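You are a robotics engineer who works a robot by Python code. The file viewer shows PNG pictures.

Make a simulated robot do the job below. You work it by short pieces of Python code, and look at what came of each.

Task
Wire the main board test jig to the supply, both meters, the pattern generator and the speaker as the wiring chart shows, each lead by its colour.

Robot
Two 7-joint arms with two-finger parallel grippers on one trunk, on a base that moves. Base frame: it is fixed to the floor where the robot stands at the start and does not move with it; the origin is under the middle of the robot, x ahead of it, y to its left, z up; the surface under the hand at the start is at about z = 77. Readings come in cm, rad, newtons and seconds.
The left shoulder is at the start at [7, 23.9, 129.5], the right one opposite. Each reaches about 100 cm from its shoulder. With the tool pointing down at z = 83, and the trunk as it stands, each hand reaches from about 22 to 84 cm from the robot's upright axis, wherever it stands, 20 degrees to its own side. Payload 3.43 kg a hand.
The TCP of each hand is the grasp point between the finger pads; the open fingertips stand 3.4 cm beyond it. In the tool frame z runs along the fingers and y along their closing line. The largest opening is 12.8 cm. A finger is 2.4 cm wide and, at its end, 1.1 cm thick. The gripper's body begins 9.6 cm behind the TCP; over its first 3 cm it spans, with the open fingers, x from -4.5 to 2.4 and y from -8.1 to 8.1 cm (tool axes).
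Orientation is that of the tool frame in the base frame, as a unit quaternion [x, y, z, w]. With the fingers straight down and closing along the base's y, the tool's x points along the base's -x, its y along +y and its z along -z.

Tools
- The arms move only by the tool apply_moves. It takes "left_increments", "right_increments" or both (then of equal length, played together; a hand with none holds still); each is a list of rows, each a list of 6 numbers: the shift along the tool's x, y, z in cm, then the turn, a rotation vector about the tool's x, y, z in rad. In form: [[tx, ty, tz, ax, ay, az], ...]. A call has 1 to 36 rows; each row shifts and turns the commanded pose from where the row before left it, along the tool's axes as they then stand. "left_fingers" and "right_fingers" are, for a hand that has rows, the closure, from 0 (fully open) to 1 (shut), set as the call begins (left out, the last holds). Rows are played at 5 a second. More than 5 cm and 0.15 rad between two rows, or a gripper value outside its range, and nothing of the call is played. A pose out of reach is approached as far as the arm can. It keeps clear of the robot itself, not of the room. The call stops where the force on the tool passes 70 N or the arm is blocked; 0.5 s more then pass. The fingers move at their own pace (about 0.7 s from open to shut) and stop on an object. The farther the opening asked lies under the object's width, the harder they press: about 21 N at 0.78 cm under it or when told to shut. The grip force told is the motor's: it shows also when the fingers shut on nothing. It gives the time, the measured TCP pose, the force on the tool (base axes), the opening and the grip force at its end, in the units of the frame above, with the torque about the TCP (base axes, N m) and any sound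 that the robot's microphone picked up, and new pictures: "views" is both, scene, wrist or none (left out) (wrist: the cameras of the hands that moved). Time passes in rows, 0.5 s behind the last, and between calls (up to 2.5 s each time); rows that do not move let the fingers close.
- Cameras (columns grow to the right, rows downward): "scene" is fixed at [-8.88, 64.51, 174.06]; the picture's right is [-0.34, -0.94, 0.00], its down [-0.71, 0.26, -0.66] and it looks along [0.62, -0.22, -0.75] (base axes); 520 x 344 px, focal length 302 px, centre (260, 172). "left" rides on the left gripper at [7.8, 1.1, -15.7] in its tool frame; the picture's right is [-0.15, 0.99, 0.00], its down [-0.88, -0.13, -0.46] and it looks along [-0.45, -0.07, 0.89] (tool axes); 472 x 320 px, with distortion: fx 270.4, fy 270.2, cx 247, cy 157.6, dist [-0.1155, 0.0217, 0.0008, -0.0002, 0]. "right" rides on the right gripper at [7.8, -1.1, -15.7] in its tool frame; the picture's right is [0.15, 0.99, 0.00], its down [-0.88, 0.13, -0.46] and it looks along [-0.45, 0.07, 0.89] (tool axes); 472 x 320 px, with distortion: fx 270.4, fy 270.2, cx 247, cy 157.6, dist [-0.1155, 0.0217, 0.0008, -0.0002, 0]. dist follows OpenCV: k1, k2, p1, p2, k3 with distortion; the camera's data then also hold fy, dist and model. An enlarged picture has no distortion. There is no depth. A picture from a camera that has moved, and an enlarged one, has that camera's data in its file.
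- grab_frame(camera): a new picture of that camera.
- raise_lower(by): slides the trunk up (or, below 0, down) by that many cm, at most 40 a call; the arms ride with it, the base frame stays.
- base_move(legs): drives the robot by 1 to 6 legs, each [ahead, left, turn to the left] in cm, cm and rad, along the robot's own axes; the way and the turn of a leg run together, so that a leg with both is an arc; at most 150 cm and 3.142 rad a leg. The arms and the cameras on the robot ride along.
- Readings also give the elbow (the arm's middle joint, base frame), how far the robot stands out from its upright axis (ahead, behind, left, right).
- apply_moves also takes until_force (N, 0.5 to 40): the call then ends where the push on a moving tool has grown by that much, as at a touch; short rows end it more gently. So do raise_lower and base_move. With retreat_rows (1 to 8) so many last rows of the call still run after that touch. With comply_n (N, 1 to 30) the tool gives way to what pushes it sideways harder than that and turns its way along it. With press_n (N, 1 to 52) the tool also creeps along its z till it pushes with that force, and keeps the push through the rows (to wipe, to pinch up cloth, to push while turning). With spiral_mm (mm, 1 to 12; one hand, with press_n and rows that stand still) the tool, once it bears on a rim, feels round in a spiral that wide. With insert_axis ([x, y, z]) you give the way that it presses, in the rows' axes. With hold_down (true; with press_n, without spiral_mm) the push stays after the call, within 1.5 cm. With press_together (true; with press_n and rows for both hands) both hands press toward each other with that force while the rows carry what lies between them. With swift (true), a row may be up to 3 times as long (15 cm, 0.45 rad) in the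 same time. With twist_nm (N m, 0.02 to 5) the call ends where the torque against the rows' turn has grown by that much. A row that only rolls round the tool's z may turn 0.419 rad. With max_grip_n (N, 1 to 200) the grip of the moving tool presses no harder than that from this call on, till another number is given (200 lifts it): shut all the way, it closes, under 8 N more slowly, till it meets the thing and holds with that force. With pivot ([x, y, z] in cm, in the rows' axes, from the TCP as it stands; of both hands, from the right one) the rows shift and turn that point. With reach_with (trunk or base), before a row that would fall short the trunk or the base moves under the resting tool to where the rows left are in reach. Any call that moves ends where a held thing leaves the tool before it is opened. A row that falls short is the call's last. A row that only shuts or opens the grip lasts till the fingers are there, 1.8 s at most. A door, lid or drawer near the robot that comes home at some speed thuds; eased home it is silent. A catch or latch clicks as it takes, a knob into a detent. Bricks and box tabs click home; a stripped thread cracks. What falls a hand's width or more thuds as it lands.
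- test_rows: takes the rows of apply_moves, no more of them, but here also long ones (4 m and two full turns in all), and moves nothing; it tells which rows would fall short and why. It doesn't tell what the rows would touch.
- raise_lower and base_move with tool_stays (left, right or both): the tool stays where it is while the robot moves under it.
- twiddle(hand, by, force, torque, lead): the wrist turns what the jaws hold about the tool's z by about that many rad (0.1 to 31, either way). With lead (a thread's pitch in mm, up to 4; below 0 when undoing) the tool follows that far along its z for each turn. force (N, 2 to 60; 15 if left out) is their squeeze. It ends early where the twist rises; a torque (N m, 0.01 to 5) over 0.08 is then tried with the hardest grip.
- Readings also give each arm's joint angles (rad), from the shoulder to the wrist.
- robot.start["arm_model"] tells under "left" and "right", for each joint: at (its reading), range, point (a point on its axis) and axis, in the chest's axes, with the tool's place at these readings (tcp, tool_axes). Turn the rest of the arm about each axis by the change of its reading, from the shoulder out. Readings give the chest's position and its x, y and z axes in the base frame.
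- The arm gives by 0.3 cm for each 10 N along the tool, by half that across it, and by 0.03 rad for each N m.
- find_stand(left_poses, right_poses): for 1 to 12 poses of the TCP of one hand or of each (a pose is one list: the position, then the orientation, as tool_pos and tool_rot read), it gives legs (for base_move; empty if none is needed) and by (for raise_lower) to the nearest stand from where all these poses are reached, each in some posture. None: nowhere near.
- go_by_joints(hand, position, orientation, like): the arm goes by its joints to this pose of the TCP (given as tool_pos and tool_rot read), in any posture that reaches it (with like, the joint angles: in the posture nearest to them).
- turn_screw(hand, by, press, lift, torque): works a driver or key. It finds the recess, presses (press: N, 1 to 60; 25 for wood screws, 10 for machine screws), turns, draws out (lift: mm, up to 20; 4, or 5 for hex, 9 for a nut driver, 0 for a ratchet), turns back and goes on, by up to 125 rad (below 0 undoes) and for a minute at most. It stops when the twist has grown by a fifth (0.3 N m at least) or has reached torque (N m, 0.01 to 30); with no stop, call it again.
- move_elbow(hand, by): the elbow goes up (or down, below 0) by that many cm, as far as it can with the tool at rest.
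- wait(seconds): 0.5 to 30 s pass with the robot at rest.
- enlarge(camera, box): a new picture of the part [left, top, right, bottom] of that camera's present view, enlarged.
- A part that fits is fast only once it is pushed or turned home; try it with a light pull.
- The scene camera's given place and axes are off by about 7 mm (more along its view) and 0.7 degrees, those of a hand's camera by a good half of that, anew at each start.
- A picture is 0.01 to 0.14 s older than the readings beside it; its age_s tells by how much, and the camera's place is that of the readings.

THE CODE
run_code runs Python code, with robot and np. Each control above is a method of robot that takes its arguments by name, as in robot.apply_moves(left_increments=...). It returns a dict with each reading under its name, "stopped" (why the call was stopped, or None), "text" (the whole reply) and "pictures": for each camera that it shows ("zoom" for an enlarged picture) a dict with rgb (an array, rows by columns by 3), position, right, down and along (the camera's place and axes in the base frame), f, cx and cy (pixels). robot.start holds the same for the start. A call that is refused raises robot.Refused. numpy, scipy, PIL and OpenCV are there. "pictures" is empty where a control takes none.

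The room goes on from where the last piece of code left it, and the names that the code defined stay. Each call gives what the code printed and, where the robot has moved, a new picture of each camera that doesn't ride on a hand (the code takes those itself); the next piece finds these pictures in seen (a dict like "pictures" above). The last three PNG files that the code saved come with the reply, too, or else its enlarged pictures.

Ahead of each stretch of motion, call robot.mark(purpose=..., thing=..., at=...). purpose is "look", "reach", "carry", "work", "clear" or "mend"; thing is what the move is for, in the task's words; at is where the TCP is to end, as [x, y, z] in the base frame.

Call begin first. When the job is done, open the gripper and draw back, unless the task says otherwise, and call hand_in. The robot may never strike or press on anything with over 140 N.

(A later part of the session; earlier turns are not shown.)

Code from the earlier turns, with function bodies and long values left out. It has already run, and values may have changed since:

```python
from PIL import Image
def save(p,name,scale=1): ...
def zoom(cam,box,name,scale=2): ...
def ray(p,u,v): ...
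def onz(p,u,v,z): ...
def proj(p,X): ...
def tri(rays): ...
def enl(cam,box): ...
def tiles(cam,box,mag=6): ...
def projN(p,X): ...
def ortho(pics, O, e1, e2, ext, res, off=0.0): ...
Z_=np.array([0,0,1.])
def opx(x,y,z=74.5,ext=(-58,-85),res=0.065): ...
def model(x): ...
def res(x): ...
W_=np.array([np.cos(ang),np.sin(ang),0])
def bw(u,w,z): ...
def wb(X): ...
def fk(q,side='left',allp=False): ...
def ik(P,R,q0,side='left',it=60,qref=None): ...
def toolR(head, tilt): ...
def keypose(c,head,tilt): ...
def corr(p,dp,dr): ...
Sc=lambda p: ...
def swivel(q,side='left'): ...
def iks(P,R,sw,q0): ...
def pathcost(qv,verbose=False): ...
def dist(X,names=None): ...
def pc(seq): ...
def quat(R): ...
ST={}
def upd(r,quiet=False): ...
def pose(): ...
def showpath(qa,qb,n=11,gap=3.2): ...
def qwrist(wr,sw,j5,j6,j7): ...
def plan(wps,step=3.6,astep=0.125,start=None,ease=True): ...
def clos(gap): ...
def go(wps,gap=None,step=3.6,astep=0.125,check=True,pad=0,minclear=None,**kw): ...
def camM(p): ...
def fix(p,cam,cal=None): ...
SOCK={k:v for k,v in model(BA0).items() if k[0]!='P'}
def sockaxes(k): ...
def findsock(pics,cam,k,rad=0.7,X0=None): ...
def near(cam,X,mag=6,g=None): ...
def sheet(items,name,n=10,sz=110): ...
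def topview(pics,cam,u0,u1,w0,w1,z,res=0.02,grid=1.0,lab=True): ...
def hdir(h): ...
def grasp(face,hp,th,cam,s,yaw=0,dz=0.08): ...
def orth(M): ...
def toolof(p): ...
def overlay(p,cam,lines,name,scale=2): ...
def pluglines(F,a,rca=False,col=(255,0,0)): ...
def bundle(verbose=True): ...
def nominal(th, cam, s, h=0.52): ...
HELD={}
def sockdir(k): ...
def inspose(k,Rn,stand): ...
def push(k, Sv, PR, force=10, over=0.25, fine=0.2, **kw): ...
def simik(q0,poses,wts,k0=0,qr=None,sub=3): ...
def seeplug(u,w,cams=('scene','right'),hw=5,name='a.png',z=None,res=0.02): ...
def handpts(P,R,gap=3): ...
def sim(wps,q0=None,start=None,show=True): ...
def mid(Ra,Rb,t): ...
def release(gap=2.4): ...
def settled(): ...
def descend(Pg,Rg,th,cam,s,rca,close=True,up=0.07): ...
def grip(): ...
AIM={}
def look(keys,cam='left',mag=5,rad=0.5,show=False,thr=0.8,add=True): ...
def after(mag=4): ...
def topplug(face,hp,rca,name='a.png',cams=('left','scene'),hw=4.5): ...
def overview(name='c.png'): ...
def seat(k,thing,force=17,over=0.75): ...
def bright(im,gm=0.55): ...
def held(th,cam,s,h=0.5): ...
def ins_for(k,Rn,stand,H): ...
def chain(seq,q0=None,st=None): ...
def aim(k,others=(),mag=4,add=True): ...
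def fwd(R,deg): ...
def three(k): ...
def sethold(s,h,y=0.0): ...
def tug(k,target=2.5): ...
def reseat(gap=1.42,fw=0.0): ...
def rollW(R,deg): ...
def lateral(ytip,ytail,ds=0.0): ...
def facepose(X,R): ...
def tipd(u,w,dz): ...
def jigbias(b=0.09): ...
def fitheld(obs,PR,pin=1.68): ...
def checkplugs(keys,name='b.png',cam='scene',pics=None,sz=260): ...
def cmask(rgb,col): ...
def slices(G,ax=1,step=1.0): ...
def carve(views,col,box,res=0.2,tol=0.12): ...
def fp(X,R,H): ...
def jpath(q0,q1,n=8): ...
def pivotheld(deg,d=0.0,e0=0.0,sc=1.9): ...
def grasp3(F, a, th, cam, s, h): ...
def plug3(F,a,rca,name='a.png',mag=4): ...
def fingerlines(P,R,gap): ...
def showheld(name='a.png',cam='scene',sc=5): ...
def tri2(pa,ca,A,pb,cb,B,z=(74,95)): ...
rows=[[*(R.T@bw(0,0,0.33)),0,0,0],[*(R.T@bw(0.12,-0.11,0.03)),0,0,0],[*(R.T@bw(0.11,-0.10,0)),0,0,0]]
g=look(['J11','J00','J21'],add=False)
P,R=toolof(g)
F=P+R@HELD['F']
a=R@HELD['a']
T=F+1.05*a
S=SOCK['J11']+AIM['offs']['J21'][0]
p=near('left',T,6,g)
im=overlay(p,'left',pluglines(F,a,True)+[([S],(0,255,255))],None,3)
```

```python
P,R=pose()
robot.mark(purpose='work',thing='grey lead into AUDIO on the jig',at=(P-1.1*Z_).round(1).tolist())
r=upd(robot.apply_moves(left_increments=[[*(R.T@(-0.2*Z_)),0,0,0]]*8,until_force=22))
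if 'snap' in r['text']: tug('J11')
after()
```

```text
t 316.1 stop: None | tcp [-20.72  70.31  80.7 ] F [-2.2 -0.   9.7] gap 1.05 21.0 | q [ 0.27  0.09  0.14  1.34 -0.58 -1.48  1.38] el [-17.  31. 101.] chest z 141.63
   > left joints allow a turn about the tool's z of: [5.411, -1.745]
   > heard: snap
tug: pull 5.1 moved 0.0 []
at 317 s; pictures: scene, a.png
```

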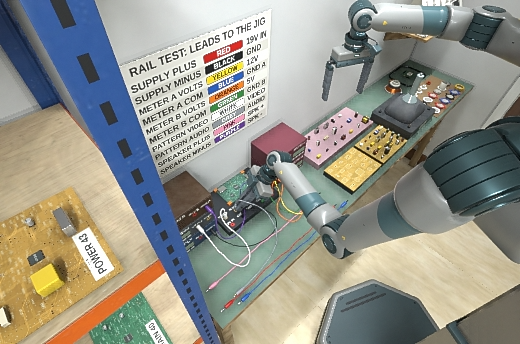

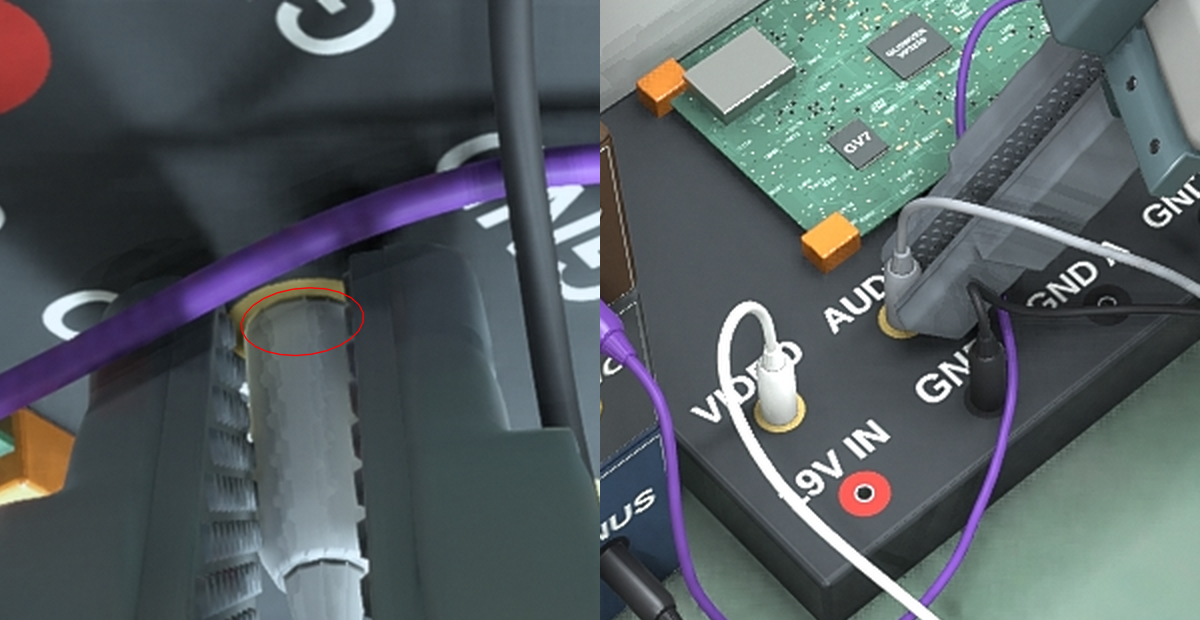

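```python
P,R=pose()
Pn=P-12*R[:,2]+bw(-1.0,-1.5,0)
robot.mark(purpose='clear',thing='grey lead',at=Pn.round(1).tolist())
release(2.0)
go([(P-3*R[:,2],R),(P-8*R[:,2],R),(Pn,R)])
overview()
gl=robot.grab_frame(camera='left')['pictures']['left'];save(gl,'b.png',2)
topplug((-43.6,47.4),100,True,'a.png',cams=('left','scene'))
```

```text
t 321.0 stop: None | tcp [-15.27  65.68  90.45] F [-0.3  0.1 -0.7] gap 1.95 0.2 | q [ 0.23 -0.    0.08  1.71 -0.66 -1.78  1.25] el [-14.  28. 101.] chest z 141.76
   > left joints allow a turn about the tool's z of: [5.585, -0.873]
   rows 5 clear 1.4 jig err [0.24 0.1  0.05] 0.15 swivel -1
at 321 s; pictures: scene, c.png, b.png, a.png
```

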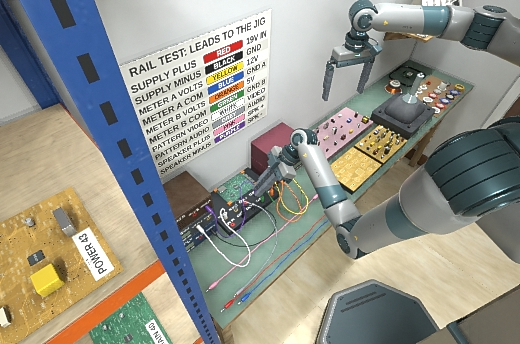

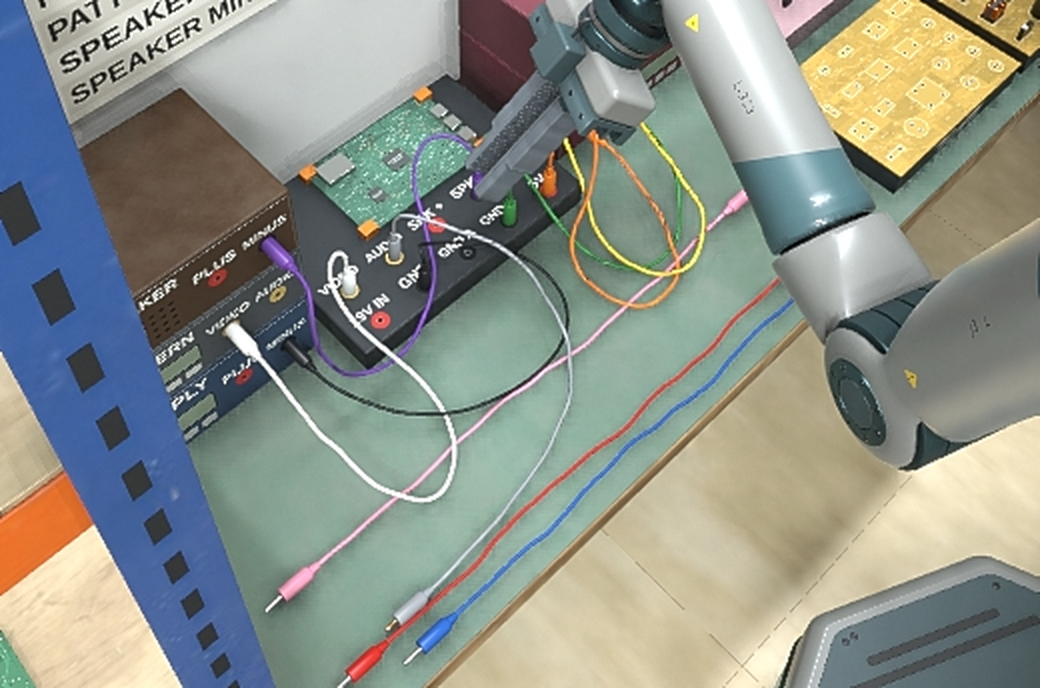

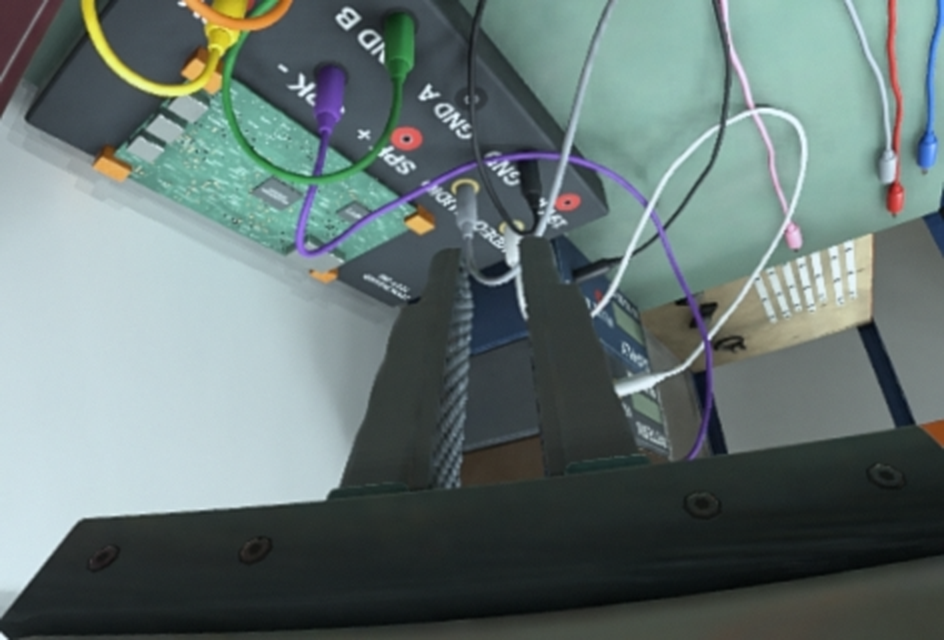

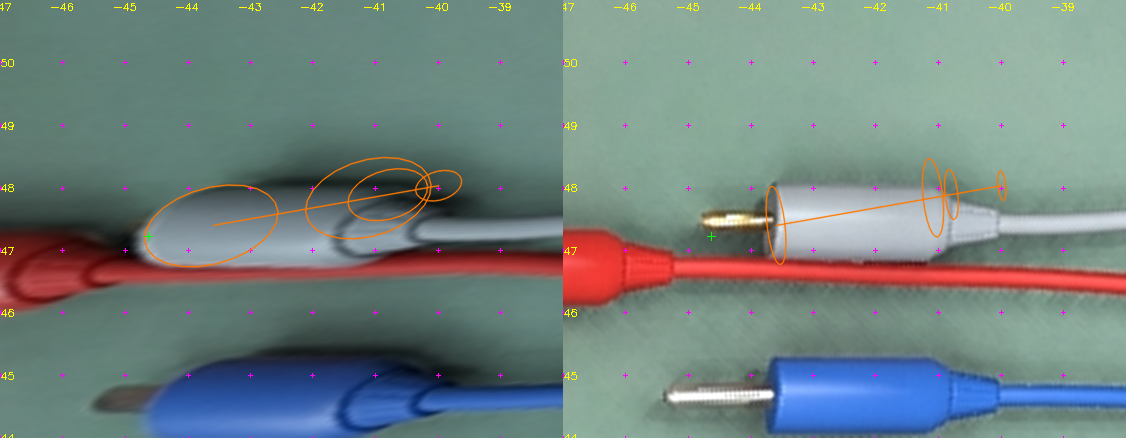

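```python
pl2=near('left',bw(-35,63,86),2.0);ps=near('scene',bw(-35,63,85),4)
G=carve([(pl2,'left'),(ps,'scene')],'purple',[(-42,-26),(58,71),(74.2,95)],res=0.15,tol=0.05);print('purple');slices(G,ax=2,step=2)
Pg,Rg=grasp((-43.7,47.7),90,45,'bottom',2.05)
w1=[(bw(-22,55,91),toolR(252,-40)),(Pg+bw(3,1,7),toolR(268,-45)),(Pg+2.0*Z_,Rg)]
q,st=sim(w1+[(Pg+bw(0,1.9,0),Rg)])
H=held(45,'bottom',2.05,0.55);H['rca']=True
for roll in (25,-25):
    Pe,Re=ins_for('L11',rollW(toolR(180,-45),roll),2.4,H)
    w2=[fp((-43,50,78),toolR(260,-45),H),fp((-39,53,83),toolR(222,-45),H),fp((-33.8,60,86),rollW(toolR(188,-45),roll*0.8),H),fp((-34.3,65.5,85.8),Re,H),(Pe,Re)]
    sim(w2,q,st)
```

```text
purple
76.0 [[-29.9, 64.0, 75.9]]
78.0 [[-28.6, 63.2, 78.0]]
80.0 [[-29.0, 62.4, 80.0], [-33.6, 62.9, 80.0]]
82.0 [[-28.1, 62.1, 81.9], [-35.3, 62.8, 81.9]]
84.0 [[-36.2, 62.7, 84.0], [-27.5, 61.9, 84.0]]
86.0 [[-36.9, 62.7, 86.0], [-27.2, 61.6, 86.0]]
88.0 [[-37.2, 63.2, 87.9], [-27.1, 61.4, 87.9]]
90.0 [[-36.9, 63.8, 90.0], [-26.9, 61.4, 90.0]]
92.0 [[-36.2, 64.8, 92.0], [-26.8, 61.8, 92.0]]
94.0 [[-26.4, 62.8, 93.9]]
sim rows 12 q [-0.12  0.08  0.39  1.6  -0.67 -1.55  1.63] sw [-2, -2, 0, 4, 9, 12] 12 limit margin 0.14 j 6 |j6|min 1.55 forearm-rack 32.3 other 19.5 hand 8.1 meters
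sim rows 16 q [-0.32  0.68 -0.06  1.89 -0.22 -1.12  0.73] sw [14, 24, 39, 48, 58, 64] 64 limit margin 0.42 j 4 |j6|min 1.12 forearm-rack 17.8 other 21.1 hand 2.8 lstack
sim rows 16 q [-0.6   0.99  0.04  1.7   0.54 -0.23  1.06] sw [14, 24, 39, 61, 83, 98] 98 limit margin 0.39 j 4 |j6|min 0.23 forearm-rack 7.2 other 21.1 hand 2.8 lstack
at 321 s; pictures: 967_zoom.png, 969_zoom.png
```

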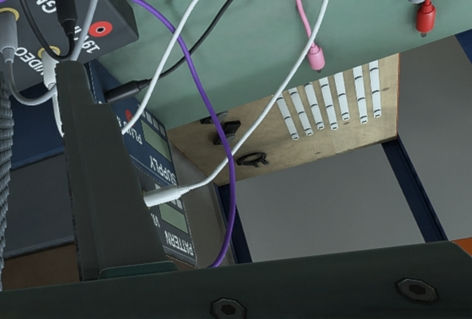

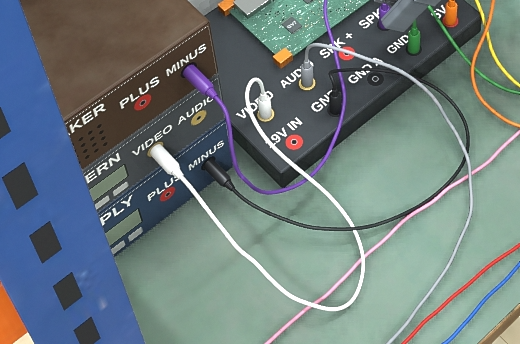

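```python
robot.mark(purpose='reach',thing='grey lead, plug for PATTERN AUDIO',at=(Pg+bw(0,1.9,0)).round(1).tolist())
go(w1,gap=2.0,minclear=2)
plug3(bw(-43.7,47.45,74.6),hdir(90),True,'b.png');topplug((-43.7,47.45),90,True,'a.png',cams=('left',))
P,R=settled();print('corner',wb(P+R@[1.2,0,3.4]).round(2))
```

```text
t 323.9 stop: None | tcp [-40.45  47.6   79.46] F [ 0.9 -0.3  0.6] gap 1.95 0.1 | q [-0.14 -0.02  0.5   1.73 -0.74 -1.53  1.5 ] el [-21.  14.  99.] chest z 141.57
   > left joints allow a turn about the tool's z of: [5.934, -1.047]
   rows 12 clear 8.0 meters err [-0.36 -0.1   0.13] 0.36 swivel 5
corner [-41.84  47.44  76.32]
at 324 s; pictures: scene, b.png, a.png
```

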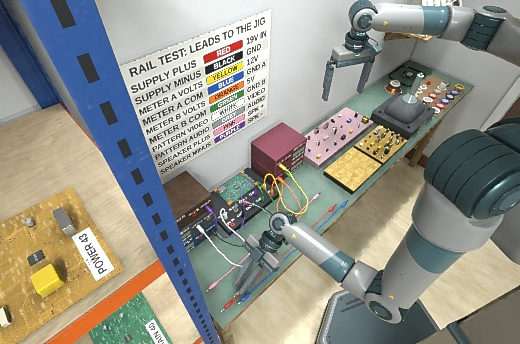

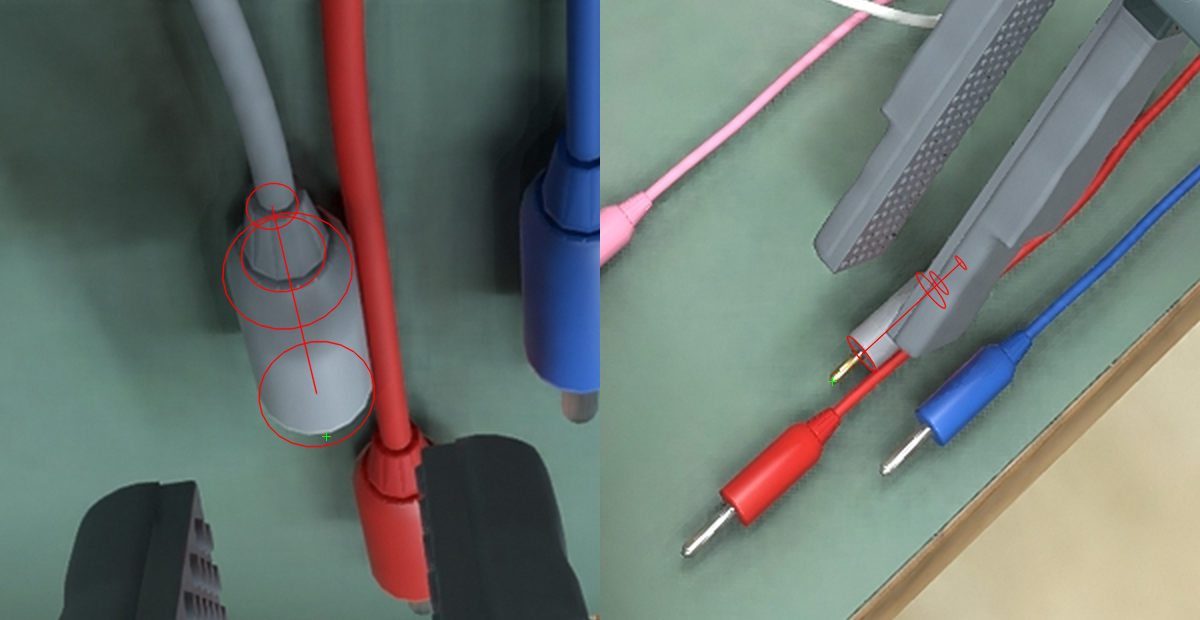

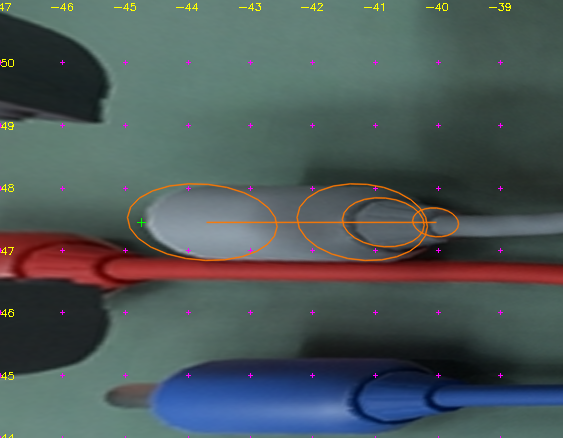

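```python
Pa,Rg=grasp((-43.6,47.6),90,45,'bottom',2.05,dz=0.76)
Pb=Pa+bw(0,1.8,0);Pg,_=grasp((-43.6,49.45),90,45,'bottom',2.05)
P,R=settled()
rows,poses=plan([(Pa,Rg)],0.5,0.05);r2,poses=plan([(Pb,Rg)],0.5,0.05,start=poses[-1]);r3,poses=plan([(Pg+0.25*Z_,Rg)],0.3,0.05,start=poses[-1])
dn=Rg.T@(-Z_)
r=upd(robot.apply_moves(left_increments=rows+r2+r3+[[*(dn*0.09),0,0,0]]*7+[[*(-dn*0.07),0,0,0]],until_force=2.5,retreat_rows=1))
P,R=settled();print('corner',wb(P+R@[1.2,0,3.4]).round(2))
plug3(bw(-43.6,49.1,74.6),hdir(90),True,'a.png')
```

```text
t 326.6 stop: None | tcp [-39.75  48.29  78.05] F [-0.3  0.3  0.4] gap 1.95 0.1 | q [-0.11 -0.02  0.5   1.67 -0.74 -1.52  1.53] el [-21.  15.  99.] chest z 141.58
   > left joints allow a turn about the tool's z of: [5.934, -1.047]
   > a touch in row 8; it went on from row 20
corner [-41.32  48.27  74.96]
at 327 s; pictures: scene, a.png
```

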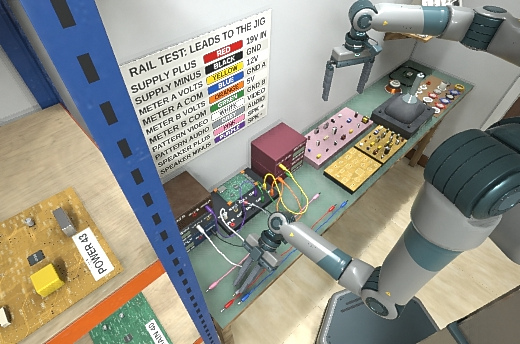

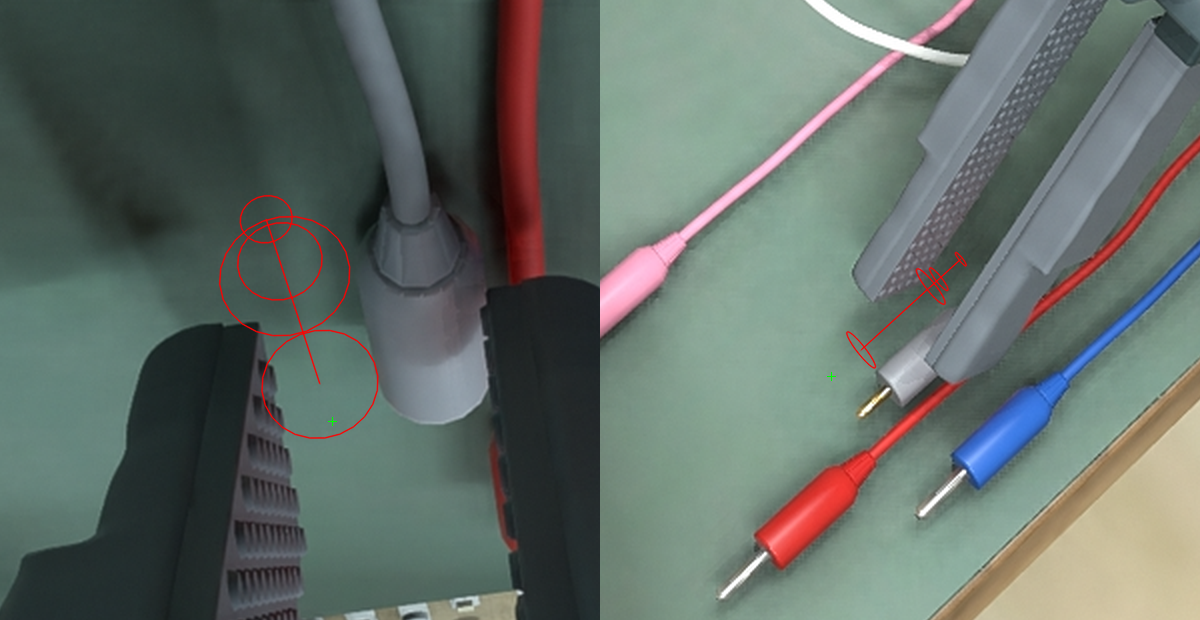

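```python
P,R=settled()
Pa,_=grasp((-43.62,47.85),90,45,'bottom',2.05,dz=0.36)
robot.mark(purpose='mend',thing='grey lead, plug for PATTERN AUDIO',at=Pa.round(1).tolist())
d=Pa-P;hz=d-d[2]*Z_
rows=[[*(R.T@hz),0,0,0]]+[[*(R.T@(d[2]/5*Z_)),0,0,0]]*5
r=upd(robot.apply_moves(left_increments=rows,until_force=3))
P,R=settled();print('corner',wb(P+R@[1.2,0,3.4]).round(2))
HELD.update(held(45,'bottom',2.05,0.2));HELD['rca']=True;print(grip())
```

```text
t 328.1 stop: None | tcp [-39.87  47.74  77.64] F [ 0.2 -1.4  0.8] gap 1.96 0.5 | q [-0.12 -0.02  0.5   1.66 -0.74 -1.5   1.54] el [-21.  14.  99.] chest z 141.58
   > left joints allow a turn about the tool's z of: [5.934, -1.047]
corner [-41.64  47.72  74.37]
gap 1.04 21.0 [-0.4 -0.6  2.7]
True
at 329 s; pictures: scene, a.png
```

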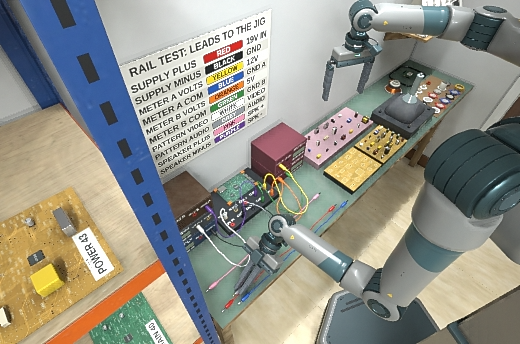

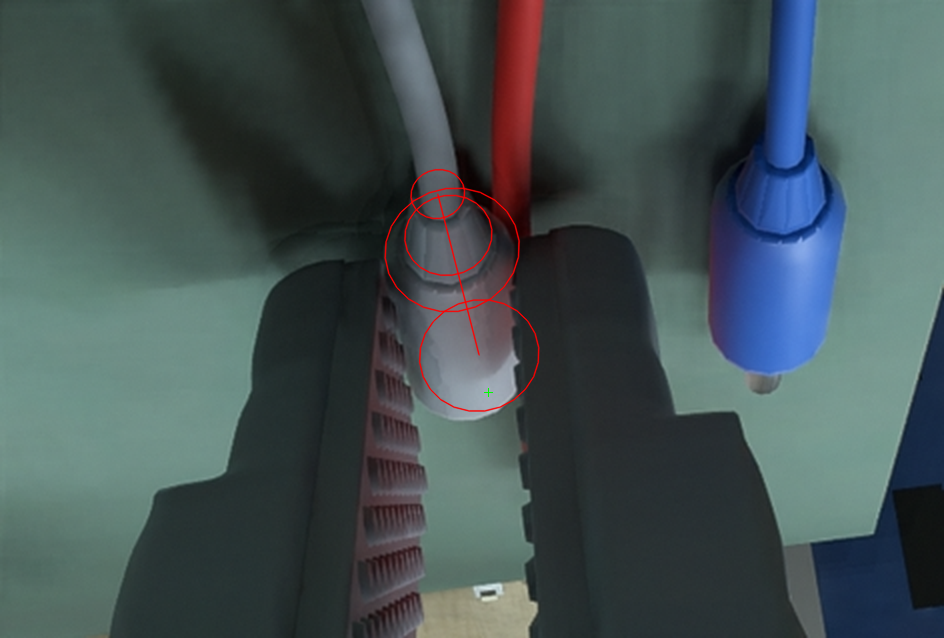

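```python
P,R=pose()
rows=[[*(R.T@bw(0,0.1,0.4)),0,0,0],[*(R.T@bw(0,0.8,0.1)),0,0,0],[*(R.T@bw(0,0.8,-0.15)),0,0,0],[*(R.T@bw(0,0,-0.3)),0,0,0]]
r=upd(robot.apply_moves(left_increments=rows))
P,R=settled();print('corner',wb(P+R@[1.2,0,3.4]).round(2))
sethold(2.05,0.53,-0.05)
dn=R.T@(-Z_)
r=upd(robot.apply_moves(left_increments=[[0]*6]+[[*(dn*0.09),0,0,0]]*9+[[*(-dn*0.06),0,0,0]],left_fingers=clos(1.45),until_force=3,retreat_rows=1))
P,R=settled();print('corner',wb(P+R@[1.2,0,3.4]).round(2))
if (P+R@[1.2,0,3.4])[2]<74.2: print(grip());showheld('b.png')
else: showheld('a.png')
```

```text
t 329.9 stop: None | tcp [-40.16  49.59  77.56] F [-0.   0.7 -0.2] gap 1.04 21.1 | q [-0.09 -0.    0.51  1.62 -0.74 -1.5   1.54] el [-21.  16.  99.] chest z 141.58
   > left joints allow a turn about the tool's z of: [5.934, -1.222]
corner [-41.63  49.44  74.49]
t 332.6 stop: None | tcp [-39.85  49.49  77.24] F [ 0.8  0.3 -1.4] gap 1.46 0.1 | q [-0.09 -0.01  0.51  1.62 -0.74 -1.49  1.54] el [-21.  16.  98.] chest z 141.57
   > left joints allow a turn about the tool's z of: [5.934, -1.222]
   > a touch in row 8; it went on from row 11
corner [-41.43  49.54  74.07]
gap 1.09 20.6 [ 1.1 -0.8 -0.1]
True
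at 333 s; pictures: scene, a.png, b.png
```

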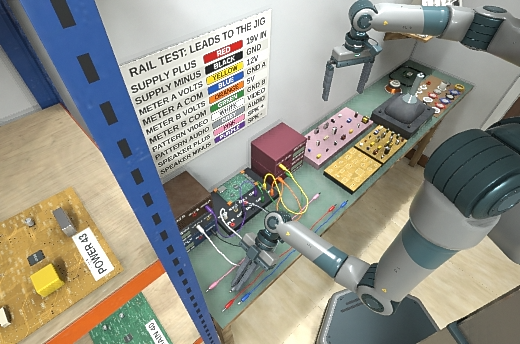

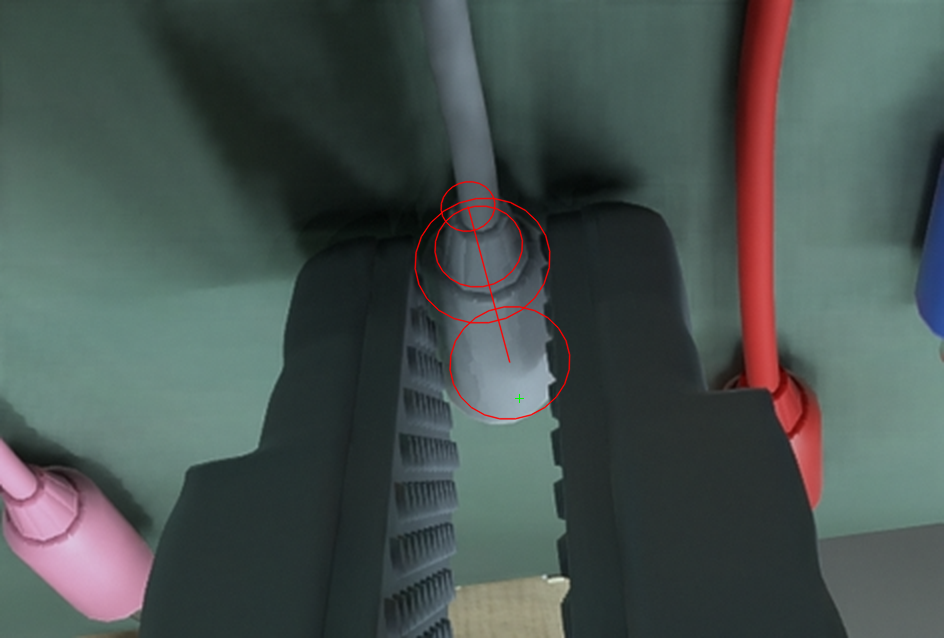

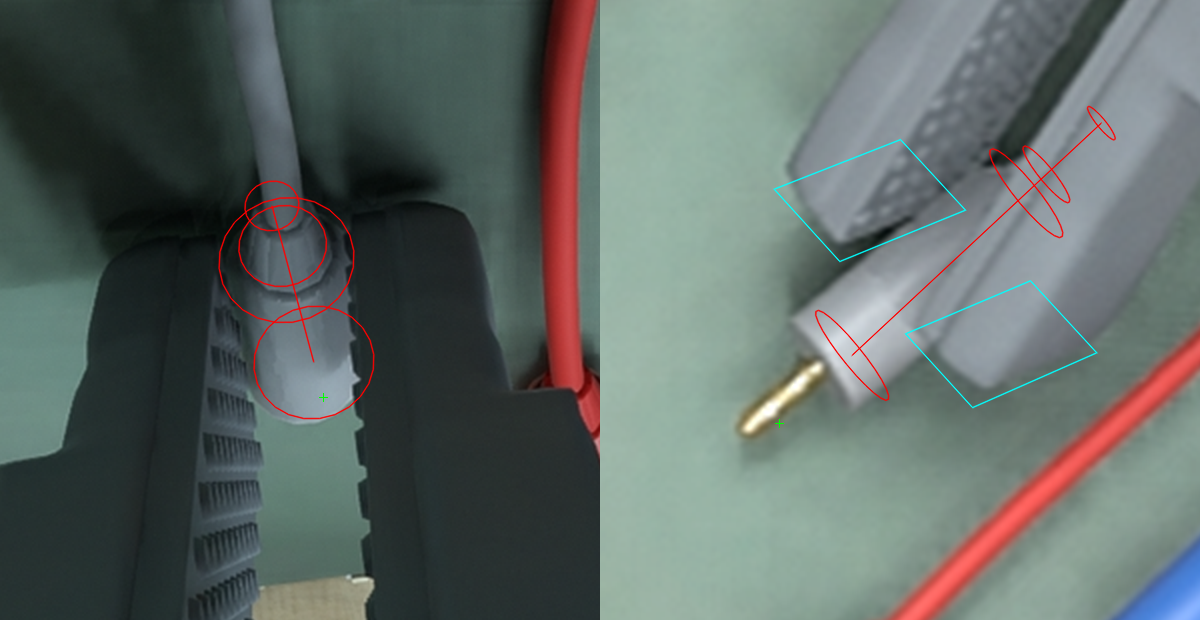

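```python
sethold(2.37,0.51,-0.05);lateral(-0.09,0.03);showheld('a.png')
P,R=settled();F=P+R@HELD['F'];a=R@HELD['a'];p=near('left',F-1.5*a,6);q=dict(p);q['rgb']=bright(p['rgb'],0.7);im=overlay(q,'left',pluglines(F,a,True),None,3);Image.fromarray(im[100:860,400:1020]).save('b.png')
```

```text
at 333 s; pictures: a.png, b.png
```

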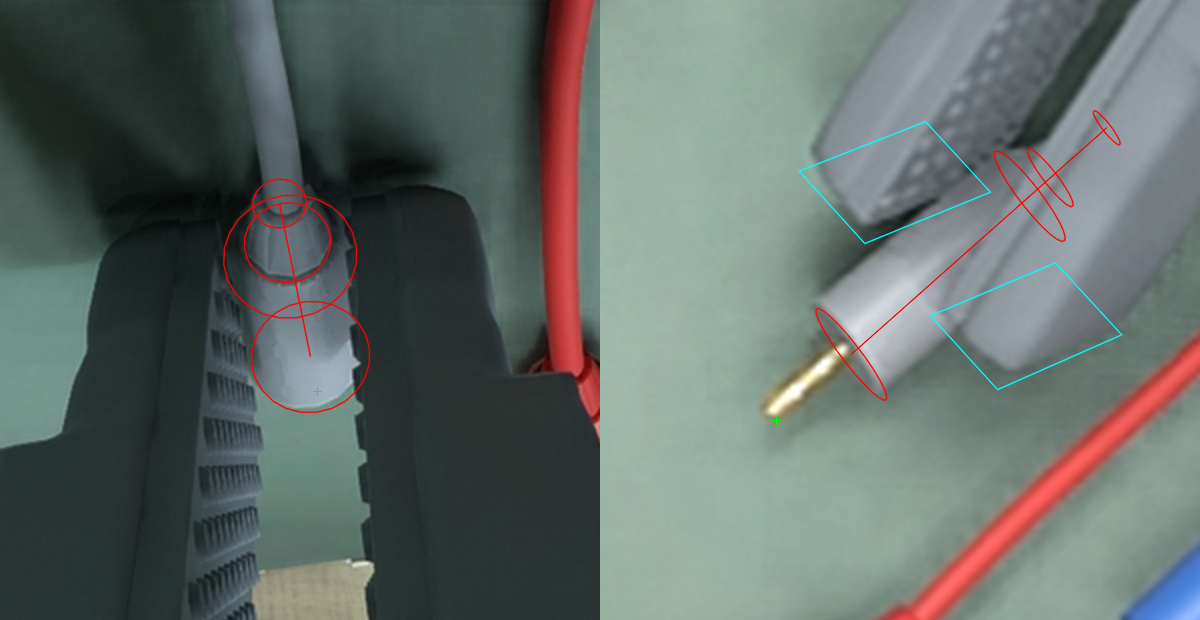

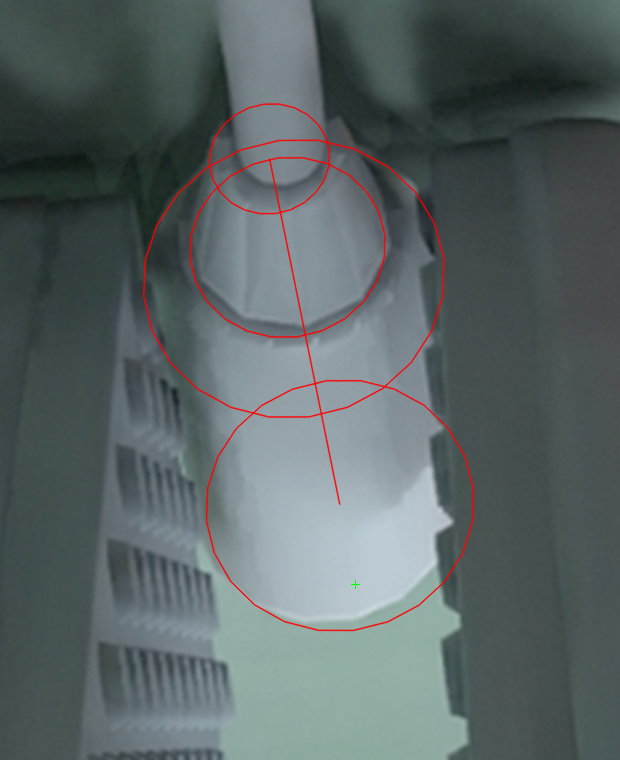

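```python
lateral(-0.05,0.02)
Pe,Re=inspose('L11',rollW(toolR(180,-45),25),2.0)
w2=[facepose((-43.3,50,78),toolR(260,-45)),facepose((-39,53,83),toolR(222,-45)),facepose((-33.8,60,86),rollW(toolR(188,-45),20)),facepose((-34.3,66,85.8),Re),(Pe,Re)]
sim(w2)
robot.mark(purpose='carry',thing='grey lead, plug for PATTERN AUDIO',at=Pe.round(1).tolist())
go(w2,minclear=1.2,step=3.0,pad=1)
aim('L11',['L00','L02']);overview()
save(robot.grab_frame(camera='left')['pictures']['left'],'b.png',2)
```

```text
sim rows 16 q [-0.31  0.57  0.04  1.89 -0.25 -1.12  0.62] sw [5, 15, 31, 40, 50, 54] 54 limit margin 0.4 j 2 |j6|min 1.12 forearm-rack 20.7 other 21.1 hand 2.6 lstack
t 337.3 stop: None | tcp [-34.79  64.36  88.04] F [-0.3 -0.7  0.3] gap 1.06 21.3 | q [-0.32  0.56  0.04  1.9  -0.26 -1.12  0.62] el [-44.  18. 107.] chest z 141.63
   > left joints allow a turn about the tool's z of: [4.712, -2.443]
   rows 18 clear 2.6 lstack err [-0.13 -0.21 -0.02] 0.15 swivel 54
L11 0.79 [-0.07 -0.    0.02] | L00 0.96 [-0.08 -0.   -0.  ] | L02 0.97 [-0.07 -0.    0.08] | 
offset [-0.07 -0.    0.02] lat [ 0.11  0.   -0.01] dist 2.2 axis [-0.     1.    -0.003]
at 337 s; pictures: scene, a.png, c.png, b.png
```

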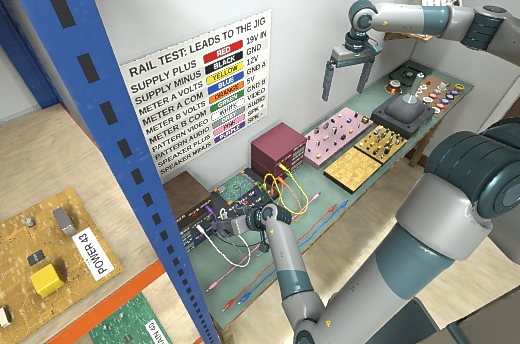

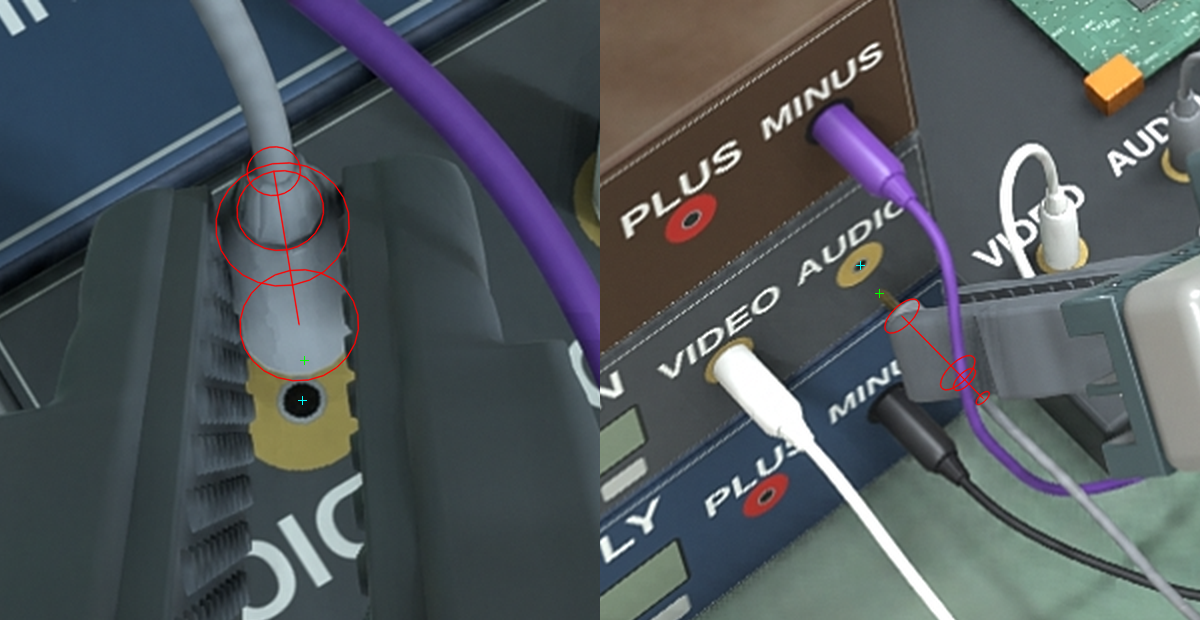

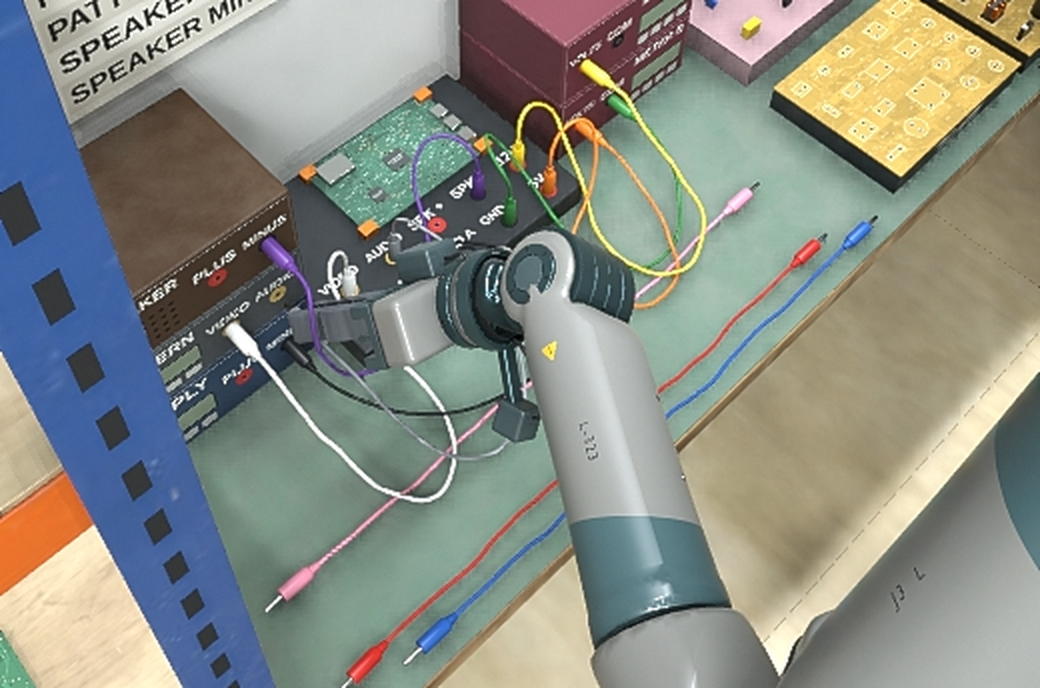

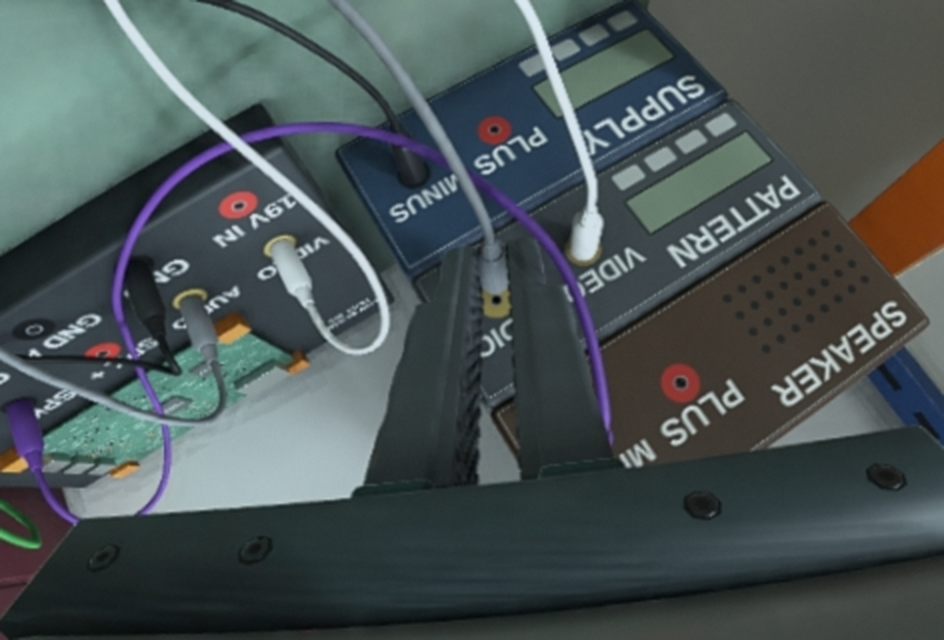

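```python
ok=seat('L11','grey lead into PATTERN AUDIO',force=22,over=0.75)
```

```text
lateral [ 0.11  0.   -0.01] to go 2.2
t 340.4 stop: None | tcp [-34.56  66.68  88.07] F [ -0.6 -14.8   1.9] gap 1.05 21.0 | q [-0.25  0.57  0.03  1.84 -0.23 -1.13  0.59] el [-43.  20. 106.] chest z 141.8
   > left joints allow a turn about the tool's z of: [4.712, -2.443]
   > heard: snap
left to go -0.07 lat [-0.12 -0.    0.06] torque [-0.337  0.031  0.18 ]
tug: pull -2.2 moved -0.03 []
SEATED
at 341 s; pictures: scene, a.png
```

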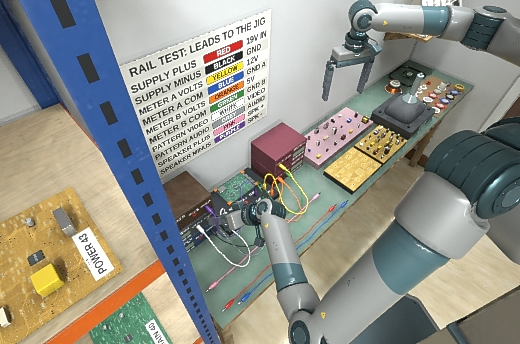

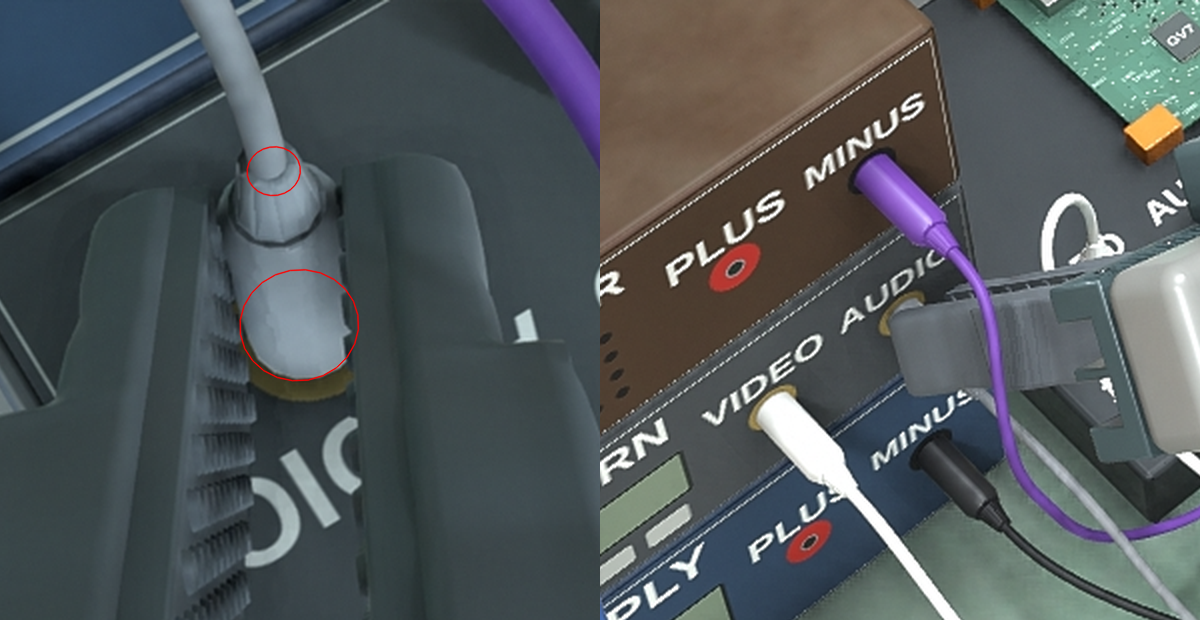

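```python
P,R=pose()
r=upd(robot.apply_moves(left_increments=[[*(R.T@(-0.17*W_)),0,0,0]]*2))
P2,_=pose();print('moved',wb(P2-P).round(2))
if wb(P2-P)[1]>-0.25:
    P,R=pose()
    w0=[(P-2*R[:,2],R),(P-4.5*R[:,2]+bw(1.0,-4,0),R)]
    robot.mark(purpose='clear',thing='grey lead',at=w0[-1][0].round(1).tolist())
    release(2.0);go(w0)
    gl=robot.grab_frame(camera='left')['pictures']['left'];save(gl,'b.png',2);overview()
    topplug((7.82,46.77),270,False,'a.png',cams=('scene',))
```

```text
t 341.9 stop: None | tcp [-34.65  66.57  88.05] F [-0.4  6.2 -3.2] gap 1.05 20.5 | q [-0.27  0.57  0.04  1.86 -0.25 -1.11  0.6 ] el [-43.  19. 106.] chest z 141.83
   > left joints allow a turn about the tool's z of: [4.712, -2.443]
moved [-0.06 -0.08  0.02]
t 345.1 stop: None | tcp [-32.22  59.1   90.73] F [ 0.4  0.2 -0.6] gap 1.96 0.1 | q [-0.42  0.51  0.05  2.09 -0.32 -1.22  0.61] el [-43.  13. 106.] chest z 141.81
   > left joints allow a turn about the tool's z of: [4.712, -1.92]
   rows 4 clear 1.7 lstack err [-0.02 -0.28 -0.14] 0.16 swivel 52
at 345 s; pictures: scene, b.png, c.png, a.png
```

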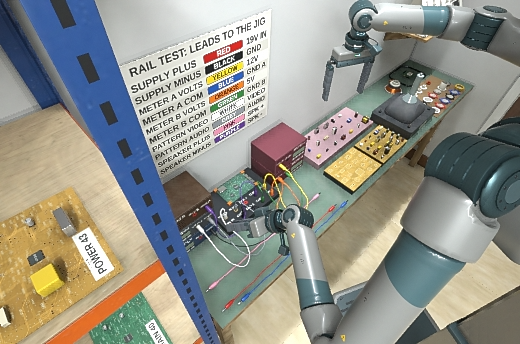

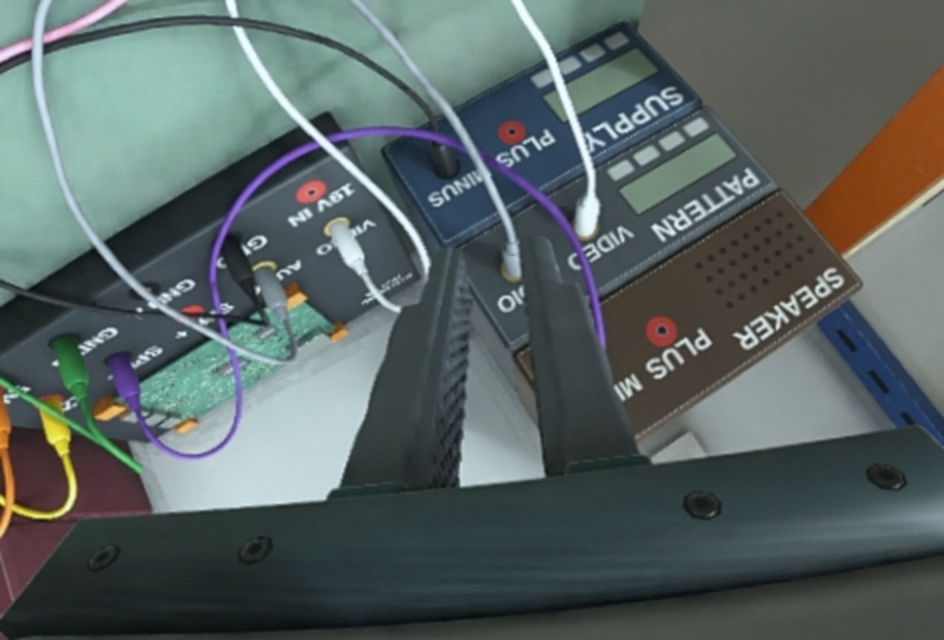

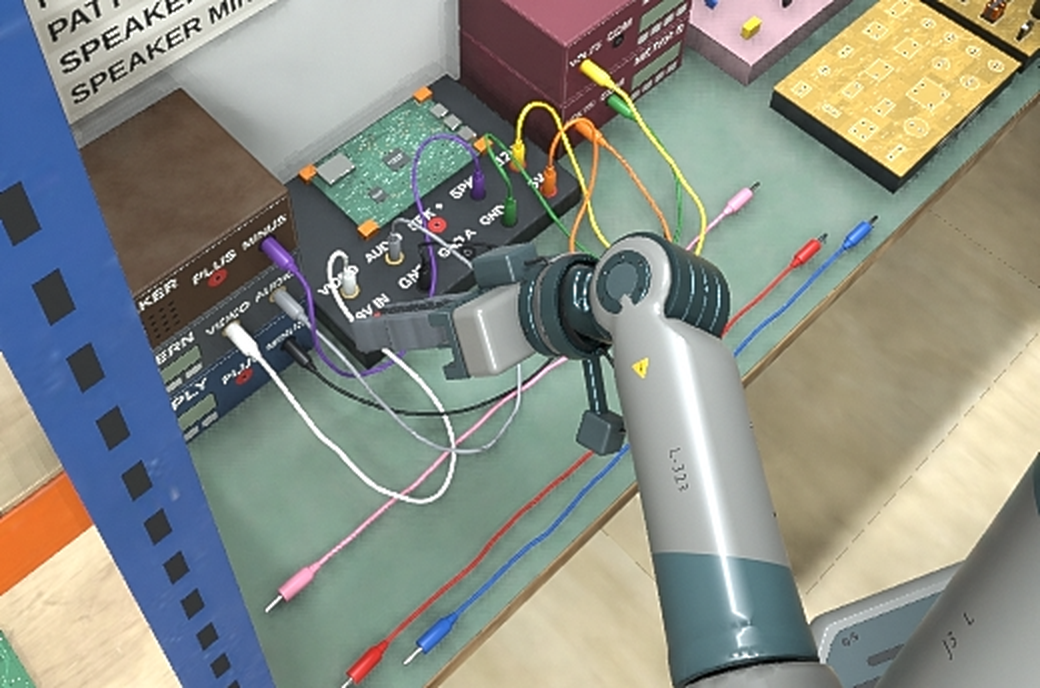

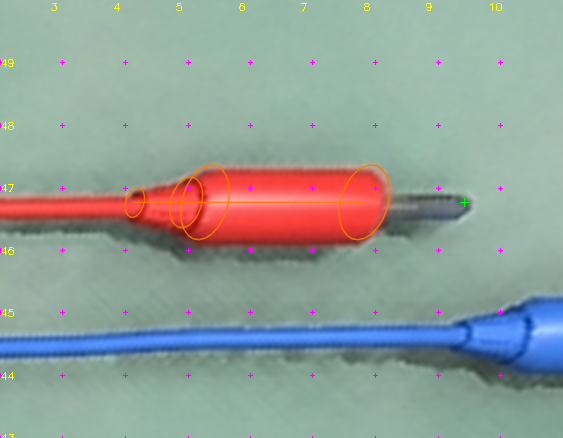

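```python
Pg,Rg=grasp((8.05,47.0),270,52,'top',1.8)
w1=[(bw(-23,50.5,88),toolR(208,-36)),(bw(-11,46.5,85.5),fwd(toolR(235,0),10)),(Pg+bw(-2.5,-0.3,5),toolR(264,44)),(Pg+1.8*Z_,Rg)]
q,st=sim(w1);print(robot.test_rows(left_increments=plan(w1)[0])['text'][:300])
robot.mark(purpose='reach',thing='red lead, plug for 19V IN',at=Pg.round(1).tolist())
go(w1,minclear=2)
topplug((8.05,46.8),270,False,'a.png',cams=('left',));overview()
checkplugs(['L11','J11','J10','L10'],'b.png')
```

```text
sim rows 22 q [ 0.08 -0.37  0.79  1.63  0.53 -1.74  1.24] sw [49, 24, 2, -12, -22, -34] -35 limit margin 0.03 j 2 |j6|min 1.25 forearm-rack 25.3 other 19.0 hand 9.5 lstack
every row is in reach
t 350.1 stop: None | tcp [ 4.46 47.17 79.2 ] F [-0.4  0.2 -1.1] gap 1.96 0.1 | q [-0.08 -0.18  0.45  1.65  0.78 -1.55  1.5 ] el [-13.  13.  99.] chest z 141.82
   > left joints allow a turn about the tool's z of: [5.061, 0.0]
   rows 22 clear 9.4 lstack err [0.15 0.17 0.28] 0.16 swivel -13
at 350 s; pictures: scene, a.png, c.png, b.png
```

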